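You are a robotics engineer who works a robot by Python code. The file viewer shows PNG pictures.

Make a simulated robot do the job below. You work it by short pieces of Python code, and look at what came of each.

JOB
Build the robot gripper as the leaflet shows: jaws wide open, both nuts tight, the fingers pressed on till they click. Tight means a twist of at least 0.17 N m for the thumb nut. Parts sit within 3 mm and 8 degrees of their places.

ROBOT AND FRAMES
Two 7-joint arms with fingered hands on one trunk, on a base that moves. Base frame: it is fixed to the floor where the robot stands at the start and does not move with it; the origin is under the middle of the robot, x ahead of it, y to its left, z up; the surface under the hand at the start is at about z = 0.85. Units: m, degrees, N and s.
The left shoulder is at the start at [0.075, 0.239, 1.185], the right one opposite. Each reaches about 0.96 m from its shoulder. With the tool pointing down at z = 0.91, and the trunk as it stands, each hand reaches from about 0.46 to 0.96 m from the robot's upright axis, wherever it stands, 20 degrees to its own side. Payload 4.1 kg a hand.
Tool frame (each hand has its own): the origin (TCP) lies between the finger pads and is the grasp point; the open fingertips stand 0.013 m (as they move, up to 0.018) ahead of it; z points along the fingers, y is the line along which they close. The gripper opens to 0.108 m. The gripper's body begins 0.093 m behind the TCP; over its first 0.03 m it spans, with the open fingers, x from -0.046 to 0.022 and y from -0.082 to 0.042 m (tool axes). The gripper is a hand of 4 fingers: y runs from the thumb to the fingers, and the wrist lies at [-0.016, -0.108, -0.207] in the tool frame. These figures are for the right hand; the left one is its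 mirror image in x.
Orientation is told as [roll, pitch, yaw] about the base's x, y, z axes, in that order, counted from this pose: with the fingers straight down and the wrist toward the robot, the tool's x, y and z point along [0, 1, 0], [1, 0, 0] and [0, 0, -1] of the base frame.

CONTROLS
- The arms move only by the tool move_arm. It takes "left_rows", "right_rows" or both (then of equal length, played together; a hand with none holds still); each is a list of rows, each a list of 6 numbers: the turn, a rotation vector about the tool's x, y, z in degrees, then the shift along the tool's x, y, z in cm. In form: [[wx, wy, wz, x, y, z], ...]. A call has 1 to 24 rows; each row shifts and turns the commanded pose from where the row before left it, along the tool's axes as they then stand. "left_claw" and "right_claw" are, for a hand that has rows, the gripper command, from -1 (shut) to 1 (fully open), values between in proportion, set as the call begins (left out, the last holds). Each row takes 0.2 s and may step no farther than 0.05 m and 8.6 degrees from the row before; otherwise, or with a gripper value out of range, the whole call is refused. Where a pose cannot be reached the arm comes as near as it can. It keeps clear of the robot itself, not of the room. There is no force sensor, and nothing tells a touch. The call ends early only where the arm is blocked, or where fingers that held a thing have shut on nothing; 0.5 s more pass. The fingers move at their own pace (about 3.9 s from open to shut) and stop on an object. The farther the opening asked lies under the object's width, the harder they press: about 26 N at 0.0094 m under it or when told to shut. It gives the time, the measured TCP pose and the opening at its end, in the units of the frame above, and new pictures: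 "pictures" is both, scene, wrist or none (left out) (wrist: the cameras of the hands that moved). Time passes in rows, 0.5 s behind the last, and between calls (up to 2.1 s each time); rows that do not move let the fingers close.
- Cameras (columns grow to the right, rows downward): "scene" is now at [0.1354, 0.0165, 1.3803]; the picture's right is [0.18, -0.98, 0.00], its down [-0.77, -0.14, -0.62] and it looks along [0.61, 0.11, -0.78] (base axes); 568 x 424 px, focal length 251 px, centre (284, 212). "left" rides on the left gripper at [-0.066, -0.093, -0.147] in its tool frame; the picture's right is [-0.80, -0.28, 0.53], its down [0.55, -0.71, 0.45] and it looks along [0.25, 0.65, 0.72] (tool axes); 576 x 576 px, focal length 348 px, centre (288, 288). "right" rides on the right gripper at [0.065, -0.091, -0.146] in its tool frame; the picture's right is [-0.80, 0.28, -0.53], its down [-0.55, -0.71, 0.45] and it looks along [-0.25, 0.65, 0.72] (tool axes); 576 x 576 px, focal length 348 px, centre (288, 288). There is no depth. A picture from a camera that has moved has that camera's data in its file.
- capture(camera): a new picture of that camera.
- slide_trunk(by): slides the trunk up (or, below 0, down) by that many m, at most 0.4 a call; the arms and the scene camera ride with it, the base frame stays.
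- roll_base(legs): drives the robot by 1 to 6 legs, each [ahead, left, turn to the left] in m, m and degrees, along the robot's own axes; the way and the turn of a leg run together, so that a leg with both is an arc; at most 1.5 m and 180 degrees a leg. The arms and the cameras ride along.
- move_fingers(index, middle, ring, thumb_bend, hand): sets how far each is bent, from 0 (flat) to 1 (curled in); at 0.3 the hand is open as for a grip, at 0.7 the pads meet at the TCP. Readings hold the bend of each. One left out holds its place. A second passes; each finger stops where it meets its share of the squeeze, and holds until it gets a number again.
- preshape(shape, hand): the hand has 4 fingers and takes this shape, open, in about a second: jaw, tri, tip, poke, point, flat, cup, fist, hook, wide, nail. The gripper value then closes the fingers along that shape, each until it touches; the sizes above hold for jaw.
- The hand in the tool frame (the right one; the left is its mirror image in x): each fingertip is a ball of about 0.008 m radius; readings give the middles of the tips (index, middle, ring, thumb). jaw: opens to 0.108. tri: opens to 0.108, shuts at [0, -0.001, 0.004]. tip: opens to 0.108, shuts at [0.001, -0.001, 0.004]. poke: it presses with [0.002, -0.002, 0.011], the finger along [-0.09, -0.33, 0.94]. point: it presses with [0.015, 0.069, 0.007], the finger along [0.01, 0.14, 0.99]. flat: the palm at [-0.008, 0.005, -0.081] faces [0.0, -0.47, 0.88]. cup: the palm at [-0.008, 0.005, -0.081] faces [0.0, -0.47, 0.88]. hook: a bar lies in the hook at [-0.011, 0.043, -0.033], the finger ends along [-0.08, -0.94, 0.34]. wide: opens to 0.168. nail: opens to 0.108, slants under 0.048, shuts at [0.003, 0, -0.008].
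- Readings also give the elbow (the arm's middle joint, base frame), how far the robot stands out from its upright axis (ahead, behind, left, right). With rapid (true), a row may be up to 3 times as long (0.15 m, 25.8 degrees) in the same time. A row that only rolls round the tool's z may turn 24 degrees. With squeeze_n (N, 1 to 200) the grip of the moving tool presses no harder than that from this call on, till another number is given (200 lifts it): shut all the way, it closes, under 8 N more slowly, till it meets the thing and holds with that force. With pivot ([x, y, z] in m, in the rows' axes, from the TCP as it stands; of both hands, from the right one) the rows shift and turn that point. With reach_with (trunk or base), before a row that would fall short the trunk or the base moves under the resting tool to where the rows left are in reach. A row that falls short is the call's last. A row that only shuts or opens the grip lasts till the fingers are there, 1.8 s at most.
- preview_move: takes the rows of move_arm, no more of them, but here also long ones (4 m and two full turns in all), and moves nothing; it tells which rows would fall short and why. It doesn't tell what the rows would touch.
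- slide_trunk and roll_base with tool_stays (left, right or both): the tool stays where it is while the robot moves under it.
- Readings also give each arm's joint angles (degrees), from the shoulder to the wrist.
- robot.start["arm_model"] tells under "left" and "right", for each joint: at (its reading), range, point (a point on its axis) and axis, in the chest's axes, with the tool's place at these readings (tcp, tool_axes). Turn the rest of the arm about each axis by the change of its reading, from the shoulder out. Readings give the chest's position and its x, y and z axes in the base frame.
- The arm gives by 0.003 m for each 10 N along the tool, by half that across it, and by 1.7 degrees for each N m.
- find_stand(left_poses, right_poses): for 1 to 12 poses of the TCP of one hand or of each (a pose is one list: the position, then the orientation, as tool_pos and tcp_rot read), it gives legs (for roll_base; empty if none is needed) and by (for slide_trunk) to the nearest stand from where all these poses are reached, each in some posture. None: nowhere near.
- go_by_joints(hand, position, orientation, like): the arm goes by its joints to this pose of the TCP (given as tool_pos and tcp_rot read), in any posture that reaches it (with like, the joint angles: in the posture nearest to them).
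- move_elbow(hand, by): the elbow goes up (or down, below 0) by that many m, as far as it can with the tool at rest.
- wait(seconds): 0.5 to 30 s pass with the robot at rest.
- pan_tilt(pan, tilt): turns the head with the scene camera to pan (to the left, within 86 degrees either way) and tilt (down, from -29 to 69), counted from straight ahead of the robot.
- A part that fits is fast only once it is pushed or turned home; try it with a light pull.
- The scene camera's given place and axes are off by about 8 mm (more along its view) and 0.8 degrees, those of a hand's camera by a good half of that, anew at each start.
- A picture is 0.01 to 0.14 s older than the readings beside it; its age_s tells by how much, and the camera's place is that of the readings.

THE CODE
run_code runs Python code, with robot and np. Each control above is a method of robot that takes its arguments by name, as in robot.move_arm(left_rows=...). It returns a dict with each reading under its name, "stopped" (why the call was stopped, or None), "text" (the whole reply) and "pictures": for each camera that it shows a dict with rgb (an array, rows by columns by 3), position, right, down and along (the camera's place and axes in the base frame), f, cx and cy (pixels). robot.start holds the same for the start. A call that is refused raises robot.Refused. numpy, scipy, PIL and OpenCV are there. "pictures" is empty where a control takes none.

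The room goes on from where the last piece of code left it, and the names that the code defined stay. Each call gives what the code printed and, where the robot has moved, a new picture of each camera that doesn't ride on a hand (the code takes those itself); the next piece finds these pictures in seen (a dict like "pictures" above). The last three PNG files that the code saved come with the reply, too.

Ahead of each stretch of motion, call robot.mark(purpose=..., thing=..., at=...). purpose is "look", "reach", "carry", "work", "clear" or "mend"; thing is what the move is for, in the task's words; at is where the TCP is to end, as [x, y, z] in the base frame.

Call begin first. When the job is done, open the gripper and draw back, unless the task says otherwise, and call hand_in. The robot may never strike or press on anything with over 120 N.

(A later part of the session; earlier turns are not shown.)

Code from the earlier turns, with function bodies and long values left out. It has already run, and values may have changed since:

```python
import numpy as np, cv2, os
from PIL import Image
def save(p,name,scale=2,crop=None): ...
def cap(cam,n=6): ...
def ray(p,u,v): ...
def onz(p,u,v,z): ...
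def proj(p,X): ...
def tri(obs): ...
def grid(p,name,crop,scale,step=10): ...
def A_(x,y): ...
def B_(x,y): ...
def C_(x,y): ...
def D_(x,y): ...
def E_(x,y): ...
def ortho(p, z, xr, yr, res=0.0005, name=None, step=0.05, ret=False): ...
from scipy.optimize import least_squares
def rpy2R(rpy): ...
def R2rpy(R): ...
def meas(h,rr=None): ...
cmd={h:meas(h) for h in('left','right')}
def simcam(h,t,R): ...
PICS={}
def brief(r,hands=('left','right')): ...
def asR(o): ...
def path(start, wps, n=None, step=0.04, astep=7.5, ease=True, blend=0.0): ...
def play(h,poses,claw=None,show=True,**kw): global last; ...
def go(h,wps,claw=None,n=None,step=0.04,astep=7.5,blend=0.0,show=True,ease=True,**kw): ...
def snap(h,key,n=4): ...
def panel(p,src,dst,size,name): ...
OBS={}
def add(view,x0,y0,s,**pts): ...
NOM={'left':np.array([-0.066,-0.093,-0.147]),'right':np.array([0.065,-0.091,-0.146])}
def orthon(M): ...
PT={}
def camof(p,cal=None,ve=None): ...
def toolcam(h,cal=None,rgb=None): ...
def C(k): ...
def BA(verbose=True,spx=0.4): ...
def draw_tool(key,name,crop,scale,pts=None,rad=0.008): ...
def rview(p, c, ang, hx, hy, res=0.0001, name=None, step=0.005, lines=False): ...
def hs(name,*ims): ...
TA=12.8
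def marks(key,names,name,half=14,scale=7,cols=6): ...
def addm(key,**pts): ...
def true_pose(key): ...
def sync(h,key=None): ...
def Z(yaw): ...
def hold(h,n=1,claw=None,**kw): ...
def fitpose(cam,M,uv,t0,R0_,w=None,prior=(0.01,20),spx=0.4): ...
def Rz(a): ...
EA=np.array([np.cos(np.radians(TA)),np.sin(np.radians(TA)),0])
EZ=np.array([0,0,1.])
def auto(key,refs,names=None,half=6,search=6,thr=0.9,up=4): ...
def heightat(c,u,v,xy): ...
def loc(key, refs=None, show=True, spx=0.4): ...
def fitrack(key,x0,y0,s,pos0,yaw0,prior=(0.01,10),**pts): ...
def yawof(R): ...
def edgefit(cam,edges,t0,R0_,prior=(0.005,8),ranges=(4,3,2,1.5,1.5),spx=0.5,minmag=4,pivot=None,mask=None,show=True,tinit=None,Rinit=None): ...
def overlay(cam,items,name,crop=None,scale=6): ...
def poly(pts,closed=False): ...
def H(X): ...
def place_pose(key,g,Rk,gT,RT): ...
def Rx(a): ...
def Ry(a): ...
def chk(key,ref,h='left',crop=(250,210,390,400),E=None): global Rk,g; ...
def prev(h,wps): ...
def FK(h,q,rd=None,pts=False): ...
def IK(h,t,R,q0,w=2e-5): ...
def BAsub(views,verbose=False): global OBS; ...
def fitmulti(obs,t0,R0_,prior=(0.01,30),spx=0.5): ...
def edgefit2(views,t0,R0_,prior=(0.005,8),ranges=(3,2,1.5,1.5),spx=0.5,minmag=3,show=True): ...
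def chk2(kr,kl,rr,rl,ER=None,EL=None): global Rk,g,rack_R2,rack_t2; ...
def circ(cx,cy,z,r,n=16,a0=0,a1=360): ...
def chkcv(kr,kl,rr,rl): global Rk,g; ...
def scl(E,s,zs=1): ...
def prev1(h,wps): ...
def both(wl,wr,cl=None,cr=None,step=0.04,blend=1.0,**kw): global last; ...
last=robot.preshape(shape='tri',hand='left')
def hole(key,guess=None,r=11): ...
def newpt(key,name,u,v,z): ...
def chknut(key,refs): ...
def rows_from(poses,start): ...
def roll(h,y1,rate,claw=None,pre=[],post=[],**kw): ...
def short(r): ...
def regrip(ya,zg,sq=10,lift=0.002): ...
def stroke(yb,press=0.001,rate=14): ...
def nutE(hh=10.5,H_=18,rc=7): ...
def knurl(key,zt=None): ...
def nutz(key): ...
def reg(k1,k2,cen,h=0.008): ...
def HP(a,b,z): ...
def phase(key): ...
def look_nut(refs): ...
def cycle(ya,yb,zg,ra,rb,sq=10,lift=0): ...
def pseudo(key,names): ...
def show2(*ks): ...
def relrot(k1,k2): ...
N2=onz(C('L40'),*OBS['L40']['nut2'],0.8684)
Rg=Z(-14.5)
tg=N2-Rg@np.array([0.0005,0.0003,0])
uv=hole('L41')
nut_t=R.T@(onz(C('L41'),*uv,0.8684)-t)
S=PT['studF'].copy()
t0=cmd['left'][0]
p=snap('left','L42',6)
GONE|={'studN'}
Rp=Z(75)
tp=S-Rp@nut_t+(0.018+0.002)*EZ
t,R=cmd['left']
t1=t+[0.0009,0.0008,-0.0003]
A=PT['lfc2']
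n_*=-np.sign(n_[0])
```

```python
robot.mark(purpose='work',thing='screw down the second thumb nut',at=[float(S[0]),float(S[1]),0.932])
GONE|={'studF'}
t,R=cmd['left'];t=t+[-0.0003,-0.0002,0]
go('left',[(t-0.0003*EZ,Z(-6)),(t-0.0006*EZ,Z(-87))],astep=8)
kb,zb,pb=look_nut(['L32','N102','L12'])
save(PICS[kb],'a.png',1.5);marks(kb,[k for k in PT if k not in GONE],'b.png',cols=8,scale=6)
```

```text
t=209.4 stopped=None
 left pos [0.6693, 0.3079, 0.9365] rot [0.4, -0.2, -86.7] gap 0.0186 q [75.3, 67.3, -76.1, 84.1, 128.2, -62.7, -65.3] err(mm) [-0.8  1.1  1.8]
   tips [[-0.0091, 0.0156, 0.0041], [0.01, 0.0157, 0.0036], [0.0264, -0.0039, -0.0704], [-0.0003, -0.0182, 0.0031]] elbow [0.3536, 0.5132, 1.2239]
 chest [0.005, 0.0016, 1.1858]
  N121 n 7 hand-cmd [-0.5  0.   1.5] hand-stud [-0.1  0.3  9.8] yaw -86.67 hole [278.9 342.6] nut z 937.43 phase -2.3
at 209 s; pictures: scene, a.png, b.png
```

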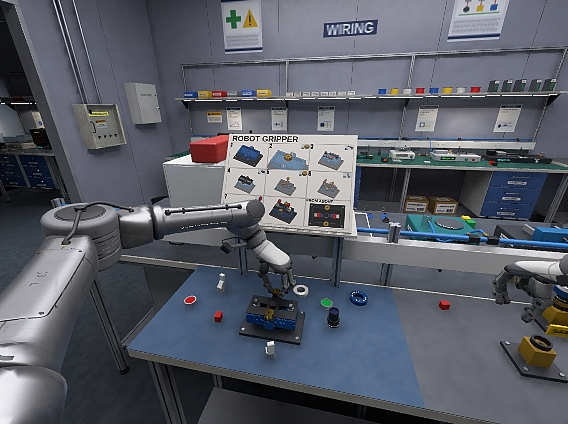

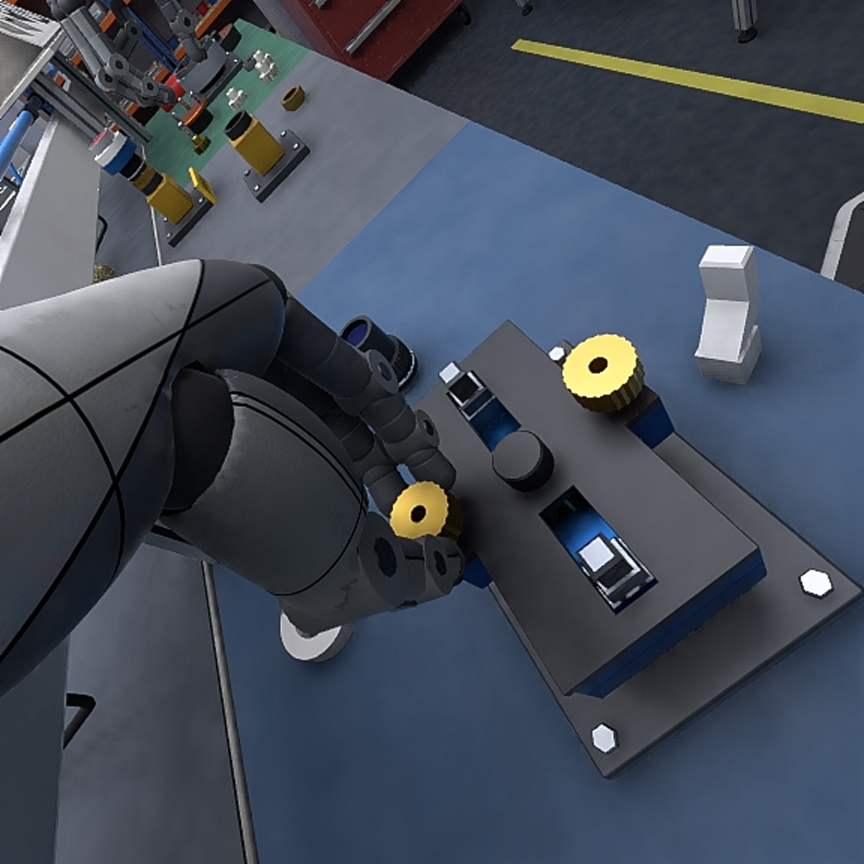

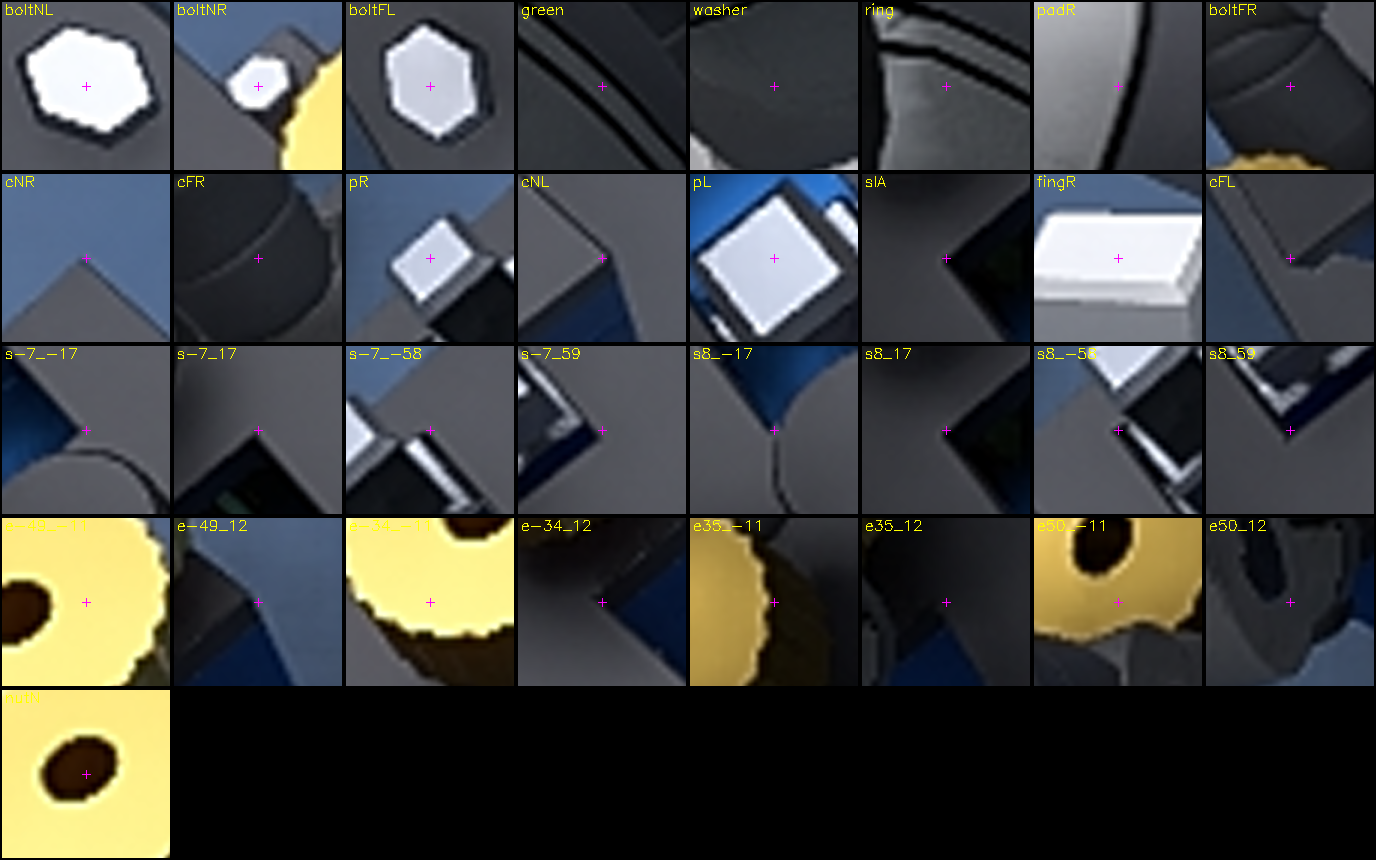

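```python
addm('N121',boltNL=(88,80),boltFL=(431,81),boltNR=(258,82),nutN=(79,769));loc('N121')
pseudo('N121',['boltNL','boltFL','boltNR','cNR','pR','cNL','pL','fingR','cFL','s-7_17','s-7_59','s8_17','s8_59','nutN']);print(nutz('N121'))
zg=0.9358
for i in range(4):
    ka,kb,zb,sl=cycle(82,-88,zg,['L44','L42'],['N121'],lift=0.004);zg-=0.00047
    if last['stopped']: break
show2(ka,kb)
```

```text
N121 pose [0.6696 0.3068 0.936 ] [  0.4   -0.02 -86.71] minus cmd [-0.5 -0.   1.3] n 9 max 1.2
0.9373136786264528
t 210.3 None z err 0.6 [0.2, 0.1, -86.6] gap 0.0244 [[-0.0098, 0.0188, 0.0044], [0.0097, 0.0192, 0.0038], [0.0009, -0.0216, 0.0031]] [75.4, 67.2, -76.1, 84.0, 128.2, -62.9, -65.1]
t 213.3 None z err 2.7 [-0.2, -0.2, 82.2] gap 0.0351 [[-0.0103, 0.0256, 0.0039], [0.0099, 0.0251, 0.0046], [0.0024, -0.025, 0.0032]] [81.2, 55.4, -87.7, 103.6, 69.3, -104.3, 147.0]
t 215.0 None z err 2.5 [-0.1, -0.5, 82.3] gap 0.0163 [[-0.0094, 0.0142, 0.0051], [0.0093, 0.0149, 0.0038], [0.0014, -0.0187, 0.0028]] [81.2, 55.4, -87.7, 103.6, 69.2, -104.3, 147.0]
  N122 n 4 hand-cmd [-0.2  0.1  0.5] hand-stud [0.2 0.4 9.9] yaw 82.11 hole [279.2 345. ] nut z 937.03 phase -6.7
t 218.5 None z err 1.3 [0.6, -0.1, -87.7] gap 0.0156 [[-0.0094, 0.0142, 0.0051], [0.0097, 0.0148, 0.0042], [0.0005, -0.0179, 0.0032]] [78.0, 67.2, -80.0, 83.4, 131.0, -61.9, -68.1]
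  N123 n 12 hand-cmd [-0.6 -0.4  1.1] hand-stud [-0.2 -0.1  9.6] yaw -87.75 hole [279.2 343.4] nut z 936.95 phase -7.3
  slip (mod 15) -0.6
t 220.3 None z err 0.6 [0.3, 0.4, -87.8] gap 0.0331 [[-0.0087, 0.0246, 0.0054], [0.0095, 0.0241, 0.0041], [0.0019, -0.0261, 0.0034]] [78.2, 67.1, -80.2, 83.4, 130.6, -62.2, -67.5]
t 223.2 None z err 3.1 [-0.4, -0.3, 82.3] gap 0.0332 [[-0.0095, 0.0256, 0.0052], [0.0095, 0.0241, 0.0041], [0.0019, -0.0261, 0.0034]] [85.3, 55.8, -93.0, 103.9, 71.8, -101.0, 148.2]
t 224.7 None z err 2.7 [-0.3, -0.4, 82.1] gap 0.0175 [[-0.0097, 0.0146, 0.0046], [0.0099, 0.0152, 0.0036], [0.001, -0.0189, 0.0031]] [85.2, 55.8, -93.0, 104.0, 71.8, -101.0, 148.1]
  N124 n 4 hand-cmd [-0.4  0.1 -0.1] hand-stud [0.  0.4 8.9] yaw 82.01 hole [279.1 344.6] nut z 936.29 phase 4.7
t 228.3 None z err 1.6 [0.5, 0.3, -87.8] gap 0.0164 [[-0.0089, 0.0147, 0.0044], [0.0095, 0.0152, 0.0053], [-0.0001, -0.0181, 0.0034]] [78.4, 67.2, -80.7, 83.4, 131.0, -61.9, -67.9]
  N125 n 11 hand-cmd [-0.3 -0.2  1.2] hand-stud [0.1 0.1 9.1] yaw -87.79 hole [279.8 342.8] nut z 936.43 phase -1.4
  slip (mod 15) -6.0
t 229.8 None z err 1.0 [0.3, 0.5, -87.8] gap 0.0336 [[-0.0104, 0.0247, 0.0047], [0.0099, 0.0251, 0.0047], [0.0032, -0.0264, 0.003]] [78.5, 67.1, -80.7, 83.3, 130.9, -62.1, -67.7]
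t 232.8 None z err 1.4 [-0.4, -0.2, 82.1] gap 0.034 [[-0.0104, 0.0247, 0.0047], [0.0099, 0.0251, 0.0047], [0.0032, -0.0264, 0.003]] [85.1, 55.8, -93.0, 104.0, 71.6, -100.9, 148.2]
t 234.2 None z err 1.0 [-0.3, -0.4, 82.0] gap 0.0195 [[-0.0103, 0.0152, 0.004], [0.0102, 0.015, 0.004], [0.0013, -0.0187, 0.0028]] [85.1, 55.7, -93.0, 104.0, 71.6, -100.9, 148.1]
  N126 n 4 hand-cmd [-0.3 -0.3 -0.3] hand-stud [ 0.  -0.1  8.1] yaw 81.91 hole [278.3 343.6] nut z 936.02 phase -6.3
t 237.8 None z err 1.5 [0.3, 0.1, -87.8] gap 0.0179 [[-0.0096, 0.0157, 0.0039], [0.0087, 0.015, 0.0043], [0.0002, -0.0182, 0.002]] [78.0, 67.0, -80.3, 83.2, 130.9, -62.0, -67.8]
  N127 n 12 hand-cmd [-0.5  0.2  1.1] hand-stud [-0.1  0.5  8.6] yaw -87.77 hole [279.1 342.5] nut z 935.99 phase 7.4
  slip (mod 15) -1.4
t 239.3 None z err 0.5 [0.1, 0.3, -87.7] gap 0.0345 [[-0.0098, 0.0236, 0.0031], [0.0091, 0.0249, 0.0043], [0.0018, -0.0259, 0.0028]] [78.1, 66.9, -80.3, 83.1, 130.9, -62.2, -67.6]
t 242.4 None z err 0.9 [-0.6, -0.2, 82.4] gap 0.0345 [[-0.0098, 0.0236, 0.0031], [0.0091, 0.0249, 0.0043], [0.0018, -0.0259, 0.0028]] [89.9, 55.6, -99.9, 104.3, 74.6, -96.3, 150.0]
t 244.1 None z err 1.1 [-0.5, -0.2, 82.3] gap 0.0192 [[-0.0092, 0.0155, 0.0044], [0.01, 0.0166, 0.0041], [0.0015, -0.0186, 0.0028]] [89.9, 55.6, -99.9, 104.2, 74.7, -96.3, 149.7]
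  N128 n 5 hand-cmd [-0.9 -0.2  0.1] hand-stud [-0.5  0.1  8.1] yaw 82.17 hole [279.8 343.4] nut z 935.49 phase 4.8
t 247.6 None z err 0.7 [0.5, 0.2, -87.8] gap 0.0188 [[-0.01, 0.0164, 0.0044], [0.0097, 0.0155, 0.0042], [0.0004, -0.0183, 0.0024]] [79.8, 67.1, -83.3, 83.1, 132.7, -60.9, -69.1]
  N129 n 12 hand-cmd [0.1 0.  0.9] hand-stud [0.5 0.3 7.9] yaw -87.81 hole [279.8 341.8] nut z 935.62 phase -0.4
  slip (mod 15) -5.2
at 248 s; pictures: scene, a.png
```

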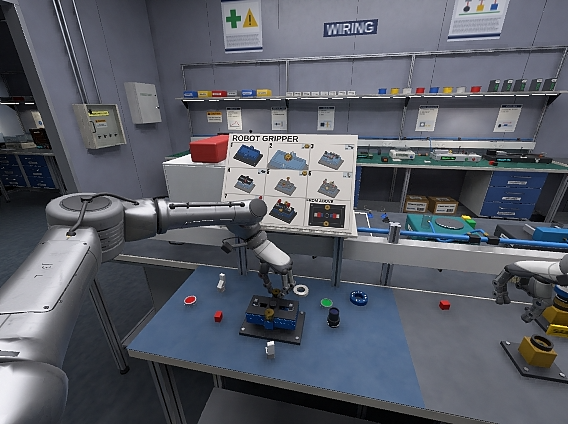

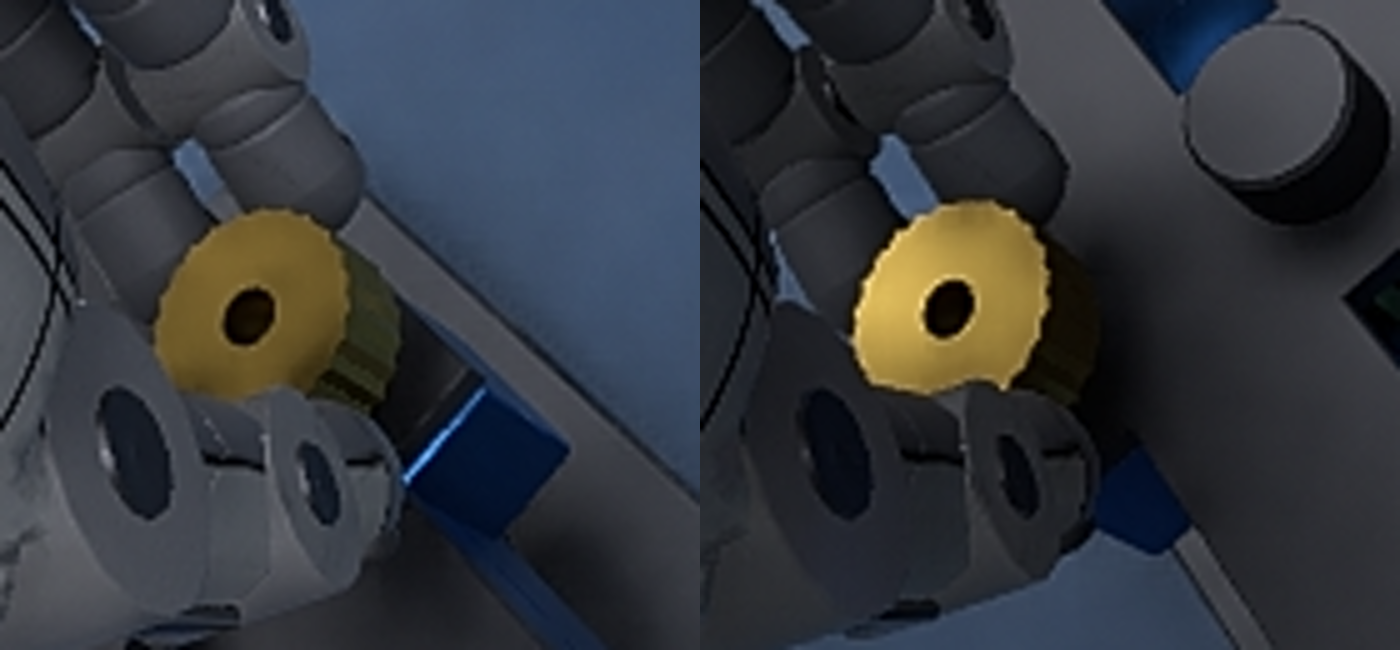

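```python
zprev=zb
for i in range(4):
    ka,kb,zb,sl=cycle(82,-88,zg,['L44','L42'],['N121'],lift=0.005);zg-=0.00047
    if last['stopped'] or zprev-zb<0.0001: break
    zprev=zb
show2(ka,kb)
```

```text
t 249.4 None z err 0.2 [0.3, 0.2, -87.9] gap 0.0352 [[-0.0104, 0.0232, 0.0043], [0.0086, 0.0256, 0.004], [0.0022, -0.0259, 0.0029]] [79.8, 67.0, -83.2, 83.0, 132.6, -61.1, -68.9]
t 252.4 None z err 2.7 [-0.1, -0.1, 82.4] gap 0.0352 [[-0.0104, 0.0232, 0.0043], [0.0086, 0.0256, 0.004], [0.0022, -0.0259, 0.0029]] [88.1, 55.5, -97.3, 103.6, 73.8, -98.0, 148.9]
t 254.3 None z err 2.8 [0.0, -0.2, 82.3] gap 0.0193 [[-0.0092, 0.0139, 0.0034], [0.0099, 0.0159, 0.0042], [0.0017, -0.019, 0.004]] [88.1, 55.4, -97.4, 103.6, 73.9, -98.0, 148.7]
  N130 n 4 hand-cmd [ 0.5 -0.4  1. ] hand-stud [ 0.9 -0.2  8.5] yaw 82.22 hole [278.3 344.7] nut z 935.40 phase -5.9
t 257.9 None z err 1.6 [0.2, 0.0, -87.9] gap 0.0184 [[-0.0102, 0.0147, 0.0043], [0.0097, 0.0153, 0.0047], [0.0012, -0.0184, 0.0032]] [79.7, 66.9, -83.1, 82.7, 133.2, -61.3, -69.3]
  N131 n 10 hand-cmd [-0.8 -0.3  1.3] hand-stud [-0.4  0.   7.8] yaw -87.85 hole [279.  343.5] nut z 935.12 phase 7.0
  slip (mod 15) -2.1
t 259.5 None z err 0.9 [0.1, 0.1, -87.9] gap 0.0355 [[-0.009, 0.025, 0.0039], [0.009, 0.0255, 0.0041], [0.0019, -0.0263, 0.0029]] [79.8, 66.9, -83.2, 82.7, 133.1, -61.3, -69.2]
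t 262.5 None z err 0.9 [-0.4, -0.4, 82.0] gap 0.0355 [[-0.009, 0.025, 0.0039], [0.009, 0.0255, 0.0041], [0.0014, -0.0252, 0.0037]] [88.1, 55.6, -97.4, 104.1, 73.4, -97.9, 149.1]
t 264.2 None z err 1.1 [-0.3, -0.3, 81.8] gap 0.0185 [[-0.009, 0.015, 0.0047], [0.0085, 0.0157, 0.0036], [0.001, -0.0184, 0.0035]] [88.1, 55.6, -97.5, 104.1, 73.4, -97.9, 148.9]
  N132 n 4 hand-cmd [-0.1 -0.2  0.4] hand-stud [0.3 0.1 7.4] yaw 81.76 hole [279.  344.4] nut z 934.57 phase 3.8
t 267.9 None z err 1.2 [0.2, 0.1, -87.9] gap 0.017 [[-0.0094, 0.0151, 0.0038], [0.0089, 0.0148, 0.0037], [0.0001, -0.0186, 0.0031]] [80.2, 66.9, -83.8, 82.6, 133.3, -61.2, -69.4]
  N133 n 12 hand-cmd [-0.3 -0.2  1.1] hand-stud [0.1 0.1 7.1] yaw -87.85 hole [279.4 342.9] nut z 934.62 phase -1.9
  slip (mod 15) -5.7
t 269.6 None z err 0.5 [0.1, 0.1, -87.9] gap 0.0338 [[-0.0092, 0.0252, 0.0047], [0.0095, 0.0248, 0.0039], [0.0019, -0.0258, 0.0024]] [80.2, 66.8, -83.8, 82.6, 133.3, -61.2, -69.4]
t 272.5 None z err 2.4 [-0.4, -0.3, 82.0] gap 0.0341 [[-0.0092, 0.0252, 0.0047], [0.0095, 0.0248, 0.0039], [0.0019, -0.0258, 0.0024]] [88.3, 55.6, -97.8, 104.0, 73.5, -97.6, 149.1]
t 274.0 None z err 1.3 [-0.4, -0.4, 82.0] gap 0.017 [[-0.0102, 0.0154, 0.0043], [0.0098, 0.0153, 0.0051], [0.0001, -0.0181, 0.0034]] [88.3, 55.6, -97.9, 104.1, 73.5, -97.6, 149.1]
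  N134 n 5 hand-cmd [-0.2 -0.3 -0. ] hand-stud [ 0.1 -0.   6.6] yaw 81.87 hole [278.4 343.9] nut z 934.31 phase -6.4
t 277.6 None z err 0.8 [0.5, 0.0, -87.9] gap 0.0169 [[-0.0102, 0.0154, 0.0043], [0.0095, 0.0152, 0.004], [0.0001, -0.0181, 0.0034]] [79.2, 66.9, -82.6, 82.9, 132.4, -61.2, -69.1]
  N135 n 11 hand-cmd [-0.6 -0.6  1. ] hand-stud [-0.2 -0.3  6.6] yaw -87.92 hole [279.2 343.6] nut z 934.11 phase 6.2
  slip (mod 15) -2.5
t 279.2 None z err 1.6 [0.2, 0.2, -87.9] gap 0.0345 [[-0.009, 0.0261, 0.0054], [0.0088, 0.0248, 0.0054], [0.0021, -0.0258, 0.0025]] [79.3, 66.9, -82.5, 82.9, 132.3, -61.4, -68.9]
t 282.3 None z err 1.6 [0.0, -0.3, 82.0] gap 0.0344 [[-0.009, 0.0261, 0.0054], [0.0088, 0.0248, 0.0054], [0.0021, -0.0258, 0.0025]] [88.5, 55.4, -98.3, 103.9, 73.8, -97.4, 149.1]
t 283.8 None z err 0.2 [0.0, -0.3, 82.0] gap 0.0172 [[-0.0105, 0.014, 0.0056], [0.0096, 0.0149, 0.004], [0.0017, -0.0186, 0.0022]] [88.5, 55.4, -98.3, 103.9, 73.8, -97.4, 149.1]
  N136 n 4 hand-cmd [-0.4 -0.1  0. ] hand-stud [-0.   0.1  6.1] yaw 81.94 hole [279.1 343.7] nut z 933.70 phase 2.2
t 287.4 None z err 1.4 [0.4, -0.1, -88.1] gap 0.0152 [[-0.0097, 0.0145, 0.0051], [0.0095, 0.0136, 0.0036], [0.0019, -0.0183, 0.0025]] [79.3, 66.9, -82.5, 82.7, 132.7, -61.5, -69.5]
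  N137 n 11 hand-cmd [-0.1 -0.5  0.7] hand-stud [ 0.3 -0.3  5.9] yaw -88.16 hole [279.8 343. ] nut z 933.58 phase -0.8
  slip (mod 15) -2.9
at 287 s; pictures: scene, a.png
```

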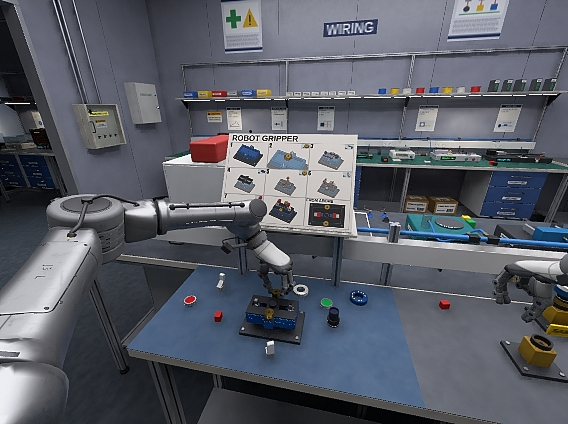

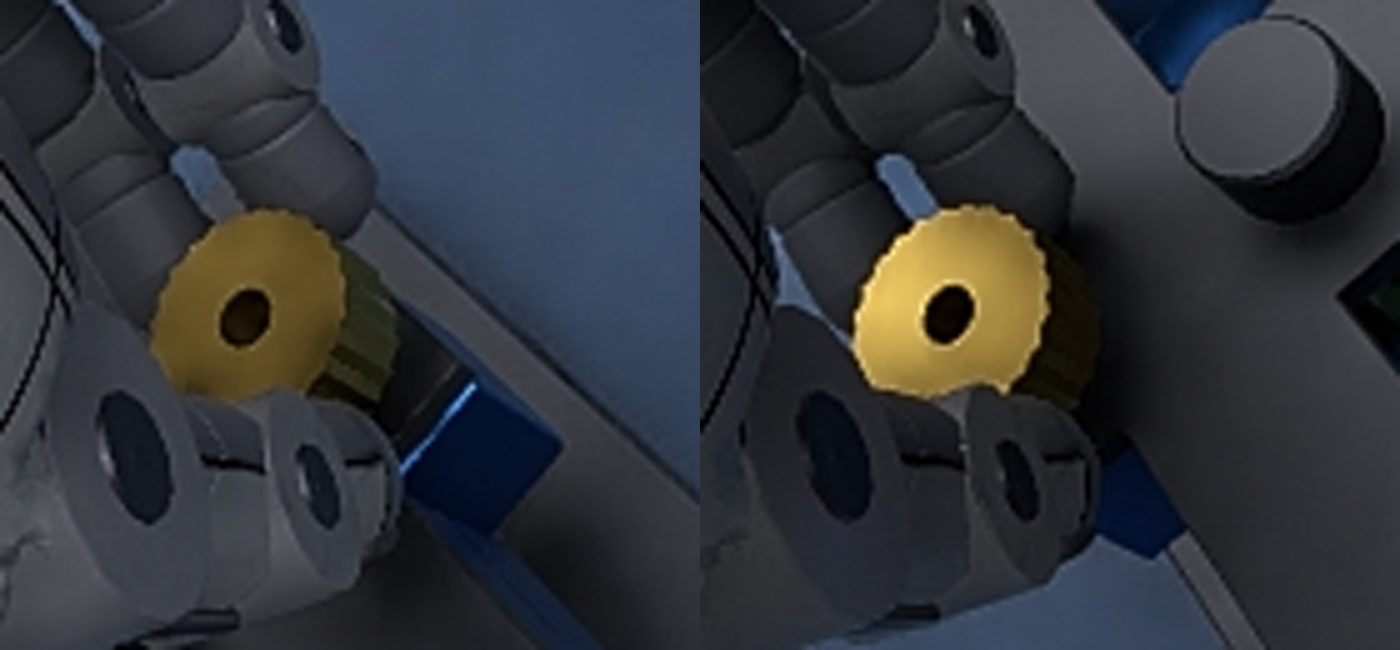

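```python
robot.mark(purpose='work',thing='tighten the second thumb nut',at=[float(S[0]),float(S[1]),0.932])
regrip(40,0.9316,sq=25,lift=0.005)
k1,z1,p1=look_nut(['L28','N101','L44'])
short(roll('left',-27,9,show=False))
k2,z2,p2=look_nut(['L28','N121','L5']);print('slip',(p2-p1)%15,'of',67%15)
short(roll('left',-49,6,show=False))
k3,z3,p3=look_nut(['N121','L5']);print('slip',(p3-p2)%15,'of',22%15)
show2(k2,k3)
```

```text
t 288.9 None z err 0.3 [0.2, 0.2, -88.1] gap 0.035 [[-0.009, 0.026, 0.0044], [0.0099, 0.0252, 0.0041], [0.0018, -0.0259, 0.0031]] [79.3, 66.8, -82.5, 82.5, 132.6, -61.7, -69.3]
t 291.6 None z err 0.3 [-0.1, -0.3, 40.1] gap 0.0346 [[-0.009, 0.026, 0.0044], [0.0099, 0.0252, 0.0041], [0.0018, -0.0259, 0.0031]] [83.8, 66.4, -98.1, 115.7, 51.2, -78.5, 117.6]
t 293.3 None z err -0.2 [0.0, 0.0, 39.8] gap 0.0157 [[-0.0095, 0.0123, 0.0042], [0.0094, 0.0145, 0.0037], [0.0007, -0.0174, 0.0033]] [83.8, 66.4, -98.1, 115.7, 51.2, -78.5, 117.5]
  N138 n 6 hand-cmd [-0.4 -0.  -0.4] hand-stud [-0.1  0.3  4.8] yaw 39.82 hole [279.  342.9] nut z 932.95 phase -7.5
t 295.6 None z err -0.1 [0.6, -0.3, -27.0] gap 0.0143 [[-0.0114, 0.0162, 0.0037], [0.0099, 0.0106, 0.003], [-0.0004, -0.0169, 0.0033]] [87.5, 77.2, -106.8, 112.0, 62.7, -27.5, 44.7]
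  N139 n 4 hand-cmd [1.3 2.8 0.5] hand-stud [1.7 3.1 5.7] yaw -27.15 hole [285.2 338.6] nut z 933.26 phase 3.9
slip 11.366094816777865 of 7
t 297.1 None z err 0.7 [0.5, -0.3, -49.3] gap 0.0138 [[-0.0094, 0.0171, 0.0049], [0.0116, 0.008, 0.0026], [0.0003, -0.0143, 0.0017]] [90.3, 75.0, -104.3, 104.0, 107.8, -27.2, -13.4]
N140 no hole
Traceback (most recent call last):
  File "code82", line 8, in <module>
    k3,z3,p3=look_nut(['N121','L5']);print('slip',(p3-p2)%15,'of',22%15)
                                                   ~~^~~
TypeError: unsupported operand type(s) for -: 'NoneType' and 'float'
at 297 s; pictures: scene
```

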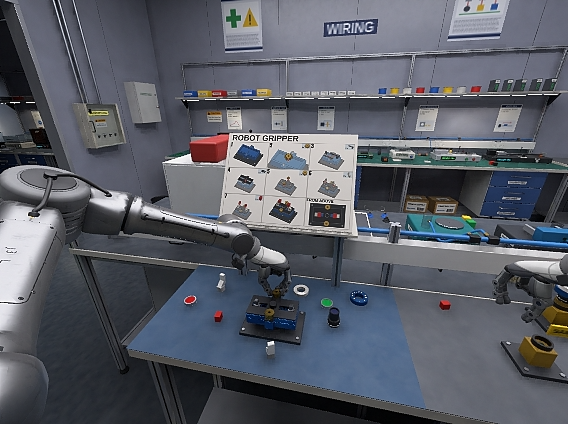

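```python
_hole=hole
def hole(key,guess=None,r=11):
    for g_ in ([guess] if guess is not None else [(280.3,342.5),(286,338),(275,345),(291,335)]):
        u=_hole(key,g_,r)
        if u is not None: return u
print(hole('N140'),phase('N139'),phase('N140'),nutz('N140'));t,R=true_pose('N140');print((t-cmd['left'][0])*1000,(t-S)*1000)
show2('N139','N140');save(PICS['N140'],'b.png',1.5)
```

```text
[284.9898 336.4612] (np.float64(3.8847106554220594), np.float64(-27.151035926267323)) (np.float64(-2.5695333614765072), np.float64(-49.24112591228288)) 0.9334920569081149
[2.2369 3.4902 0.2536] [2.6303 3.7538 5.462 ]
at 297 s; pictures: a.png, b.png
```

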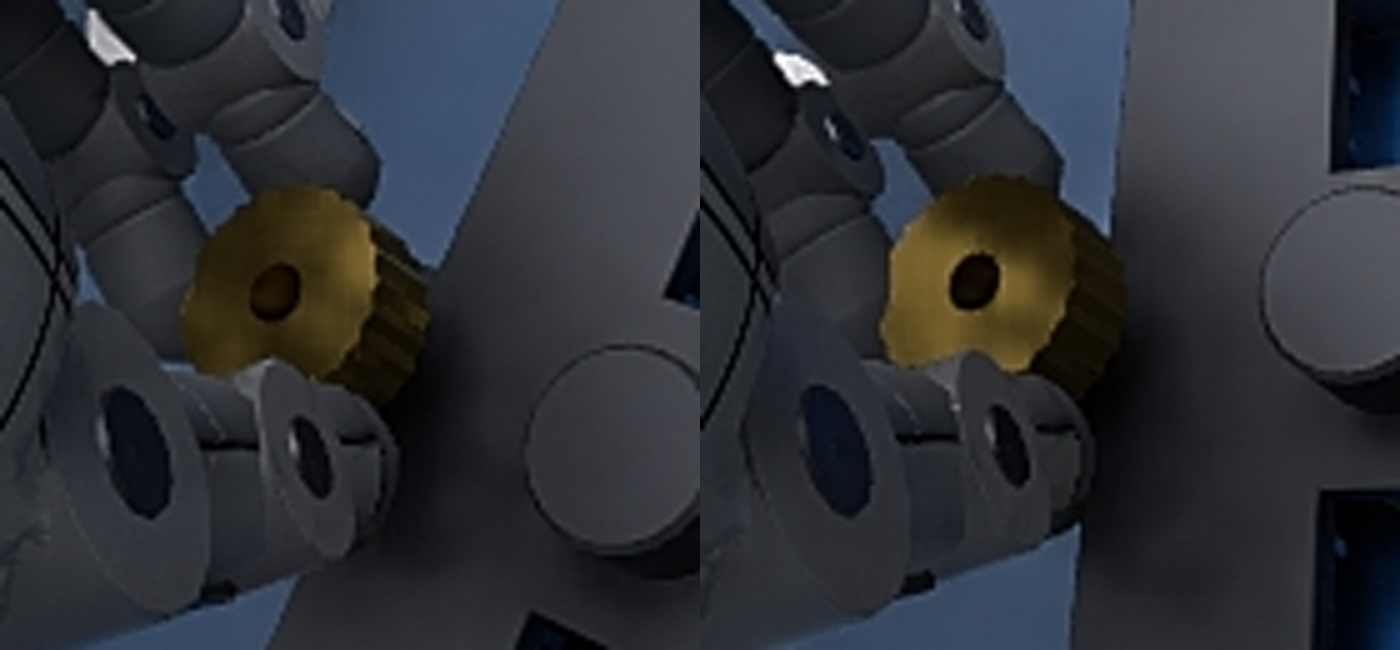

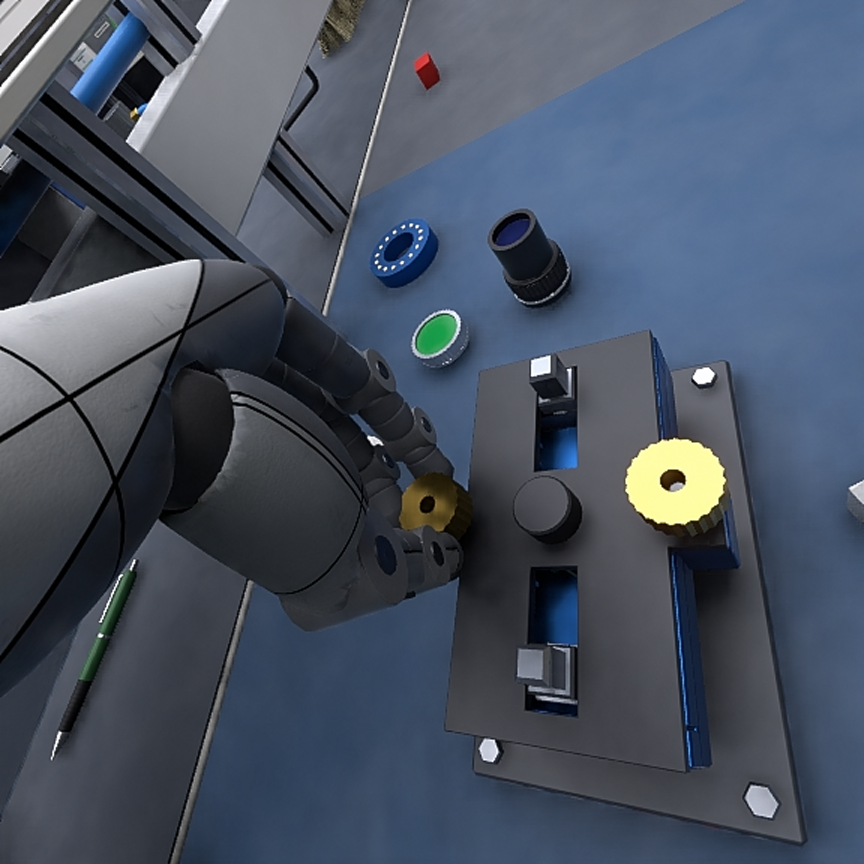

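```python
robot.mark(purpose='clear',thing='second thumb nut',at=[float(S[0]),float(S[1]),0.975])
short(hold('left',2,claw=-0.27,show=False))
k4,z4,p4=look_nut(['N121','L5']);print('spring-back',relrot('N140',k4))
PT['nutF']=np.r_[S[:2],0.9331]
def crops(keys,X,name,half=40,scale=6,cols=3):
    ims=[];org={}
    for i,k in enumerate(keys):
        c=C(k);d=(np.array(X)-c['position'])@c['along'];u,v=proj(c,X);hf=half*0.3/d;s=half*scale/hf
        M=np.float32([[1/s,0,u-hf+0.5/s-0.5],[0,1/s,v-hf+0.5/s-0.5]])
        t=cv2.warpAffine(c['rgb'],M,(2*half*scale,)*2,flags=cv2.INTER_CUBIC|cv2.WARP_INVERSE_MAP);cv2.putText(t,k,(4,14),0,0.5,(255,255,0),1)
        org[k]=(u-hf-(i%cols)*2*half*scale/s,v-hf-(i//cols)*2*half*scale/s,s);ims.append(t)
    while len(ims)%cols: ims.append(np.zeros_like(ims[0]))
    im=np.vstack([np.hstack(ims[i:i+cols]) for i in range(0,len(ims),cols)]);Image.fromarray(im).save(name);return org
OR=crops(['L2','L12','L28','N101','N121','L32'],(0.54,0.255,0.878),'a.png',half=45,scale=6)
OL=crops(['L0','L3','N101','L42'],(0.69,0.525,0.878),'b.png',half=45,scale=6,cols=2)
```

```text
t 298.7 None z err -0.1 [0.3, 0.0, -49.3] gap 0.0411 [[-0.0092, 0.0275, 0.0038], [0.009, 0.0278, 0.0042], [0.0018, -0.028, 0.0029]] [90.4, 74.8, -104.3, 104.1, 107.7, -27.5, -13.0]
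  N141 n 7 hand-cmd [-0.  -0.1  1.1] hand-stud [0.4 0.1 6.3] yaw -49.40 hole [280.3 342.6] nut z 933.61 phase -2.9
spring-back [ 0.185  0.095 -0.357]
at 299 s; pictures: scene, a.png, b.png
```

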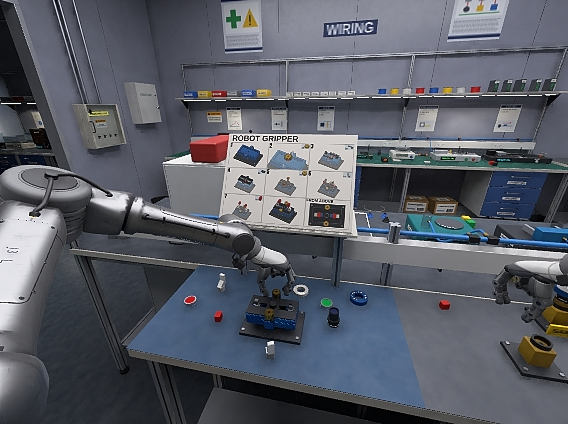

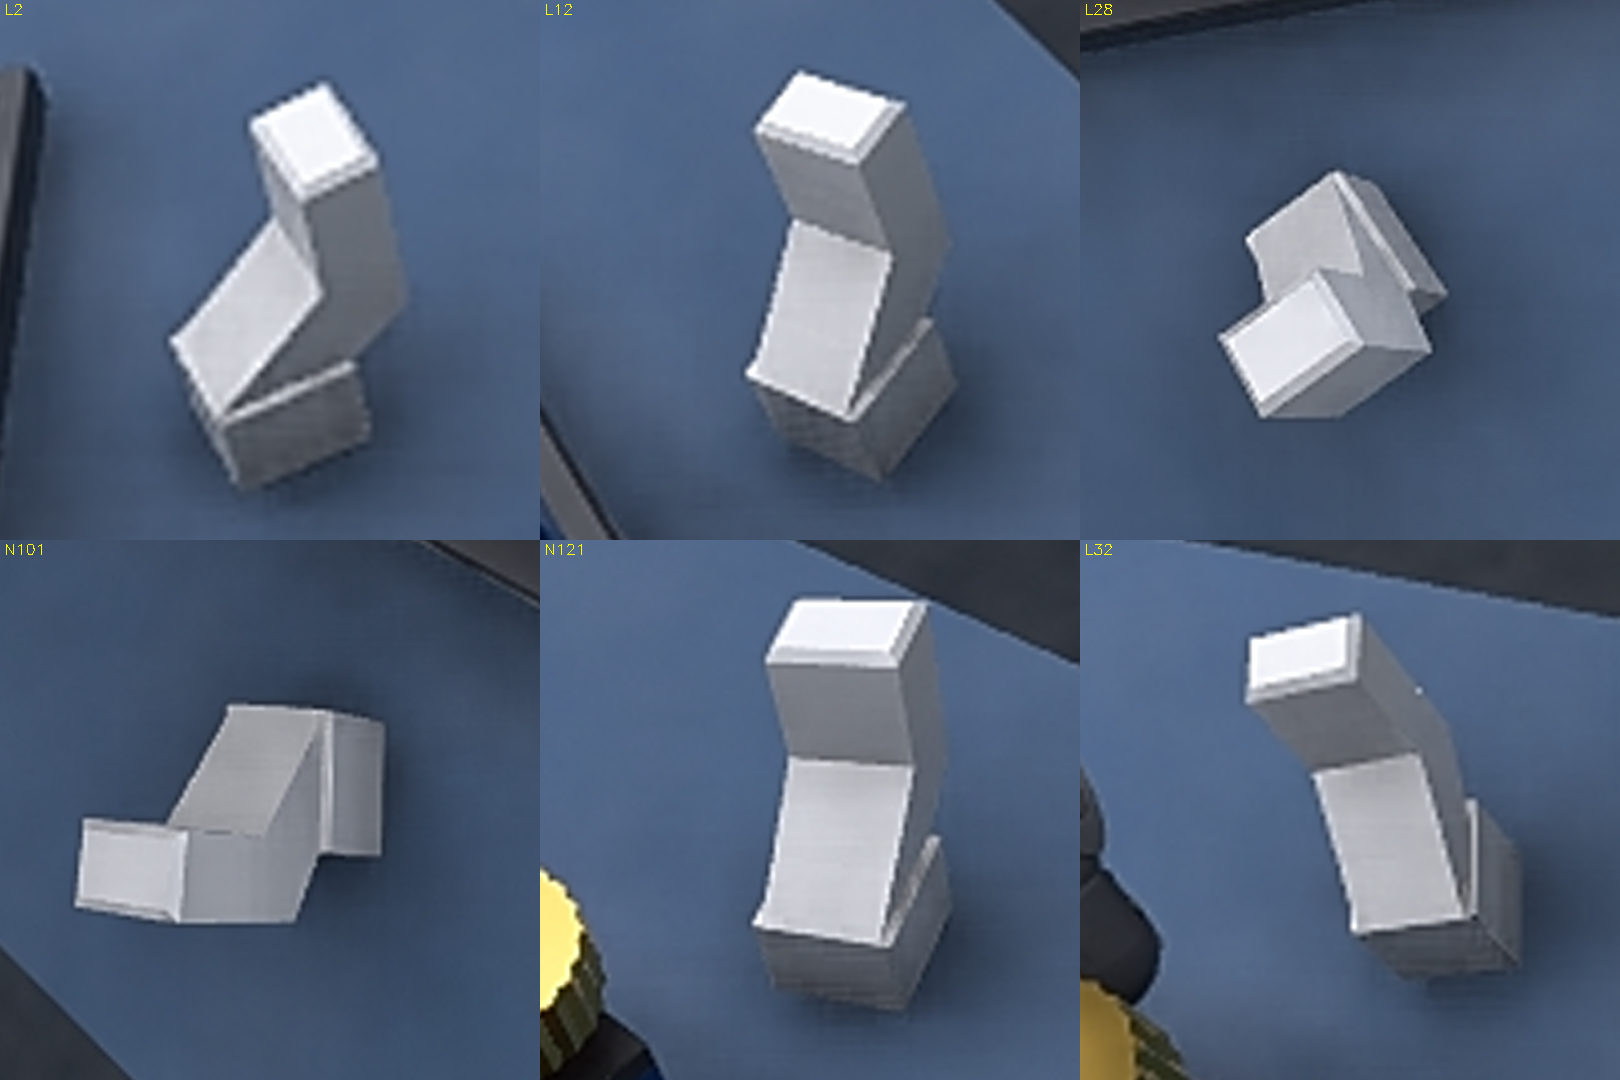

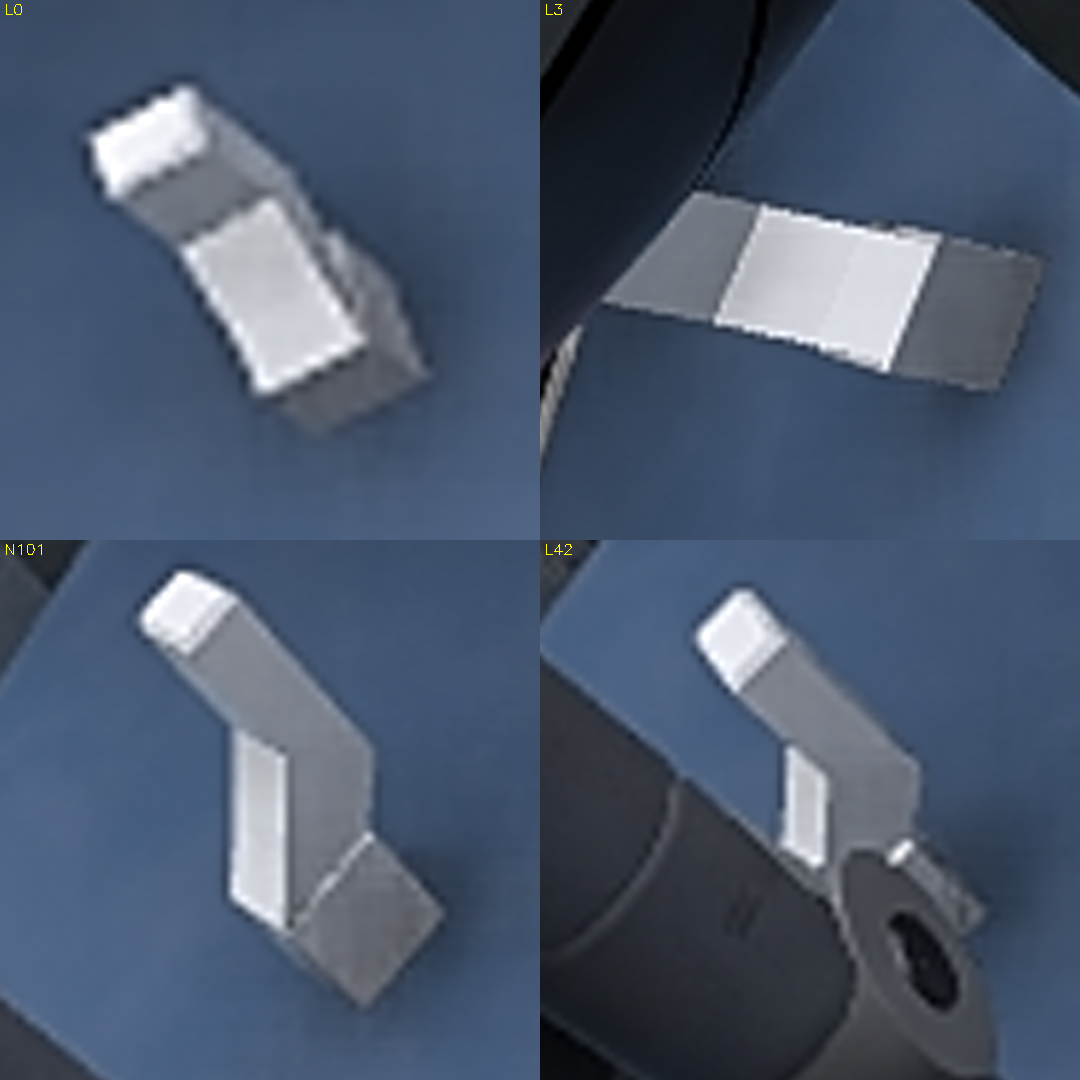

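```python
def FP(n,m):
    fx,fy,h1,h2,h2b,x0,x1,w,h3=m;s=1 if n[-1]=='+' else -1
    return np.array({'bt':(-fx,s*fy,h1),'ft':(fx,s*fy,h1),'bb':(-fx,s*fy,0),'fb':(fx,s*fy,0),'bk':(x0,s*w,h2),'fk':(x1,s*w,h2b),'bc':(x0,s*w,h3),'fc':(x1,s*w,h3)}[n[:2]])/1000
oR={'L2':{'bt+':(170,340),'bt-':(224,422),'ft-':(357,365),'bb-':(243,490),'fb-':(371,433),'bk-':(321,292),'bk+':(273,218),'fk-':(406,296),'bc-':(303,203),'fc-':(379,166),'bc+':(250,124)},
'L12':{'bt+':(746,372),'bt-':(851,421),'ft-':(932,320),'bb-':(881,480),'fb-':(957,382),'bk-':(891,252),'bk+':(794,218),'bc-':(858,164),'fc-':(907,104),'bc+':(755,130)},
'N121':{'bt+':(753,921),'bt-':(890,947),'ft-':(940,838),'bb-':(905,1009),'fb-':(953,905),'bb+':(776,986),'bk-':(913,766),'bk+':(789,758),'bc-':(895,667),'fc-':(928,603),'bc+':(766,661)},
'L32':{'bt+':(1352,933),'bt-':(1474,915),'ft-':(1476,798),'bb-':(1522,963),'bk-':(1420,753),'bk+':(1312,773),'bc-':(1358,679),'fc-':(1361,614),'bc+':(1248,702)},
'N101':{'bt+':(331,711),'ft+':(331,852),'bb+':(385,724),'fb+':(381,856),'bt-':(226,704),'bk+':(264,834),'fk+':(296,921),'bc+':(188,830),'fc+':(181,922),'fc-':(75,906),'bc-':(84,820)},
'L28':{'bt+':(1341,170),'bt-':(1245,240),'fb+':(1448,293),'bk+':(1362,274),'fk+':(1432,351),'bc+':(1317,270),'fc+':(1366,344),'fc-':(1264,417),'bc-':(1218,340)}}
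oL={'L0':{'bt-':(368,343),'bt+':(257,398),'bb-':(431,374),'bb+':(321,434),'bk-':(277,194),'bk+':(181,248),'bc+':(110,203),'bc-':(212,146),'ft-':(336,228)},
'L3':{'bt-':(942,235),'bt+':(890,373),'bb-':(1045,258),'bb+':(995,390),'bk-':(762,206),'bk+':(714,321)},
'N101':{'bt-':(287,935),'ft-':(372,832),'bb-':(364,1006),'fb-':(445,912),'bk-':(287,755),'bk+':(233,728),'fk-':(373,750),'bc-':(190,657),'fc-':(238,600),'bt+':(229,892)}}
def resid(o,org,x,m): return np.concatenate([proj(C(k),np.array(x[:3])/1000+Rz(x[3])@FP(n,m))-(np.array(org[k][:2])+np.array(p)/org[k][2]) for k in o for n,p in o[k].items()])
s=least_squares(lambda x:resid(oR,OR,x[:4],x[4:]),[544,255,850,180,9.5,8.5,14,35,32,9,20,7.5,55],loss='soft_l1',f_scale=0.5)
FM=s.x[4:];fR=s.x[:4];print(fR.round(1),dict(zip('fx,fy,h1,h2,h2b,x0,x1,w,h3'.split(','),FM.round(1))),np.sqrt(np.mean(s.fun**2)))
s=least_squares(lambda x:resid(oL,OL,x,FM),[685,525,850,13],loss='soft_l1',f_scale=0.5);fL=s.x;print(fL.round(1),np.sqrt(np.mean(s.fun**2)))
loc('N141',show=False)
for n,ob in(('pR',[('N101',None),('L42',None)]),): pass
print('pR',[H(x) if i==0 else x for i,x in enumerate(tri([(C('L28'),751.5/2,542/2),(C('L42'),*OBS['L42']['pR']),(C('N121'),*OBS['N121']['pR'])]))])
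hs('a.png',rview(C('N141'),HP(0,0,0.9312),TA,0.025,0.075))
hs('b.png',rview(C('N137'),HP(0,0,0.9312),TA,0.025,0.075))
hs('c.png',rview(C('N120'),HP(0,0,0.9312),TA,0.025,0.075))
```

```text
[540.6 261.9 850.  219. ] {'fx': np.float64(9.3), 'fy': np.float64(9.5), 'h1': np.float64(17.6), 'h2': np.float64(35.1), 'h2b': np.float64(25.1), 'x0': np.float64(8.0), 'x1': np.float64(18.0), 'w': np.float64(8.0), 'h3': np.float64(55.3)} 0.42683734475484486
[687.7 526.3 850.2  -4.1] 0.2768194405205572
pR [array([  0.6, -50.2,  22.4]), [array([ 0., -0.]), array([0., 0.]), array([0., 0.])]]
at 299 s; pictures: a.png, b.png, c.png
```

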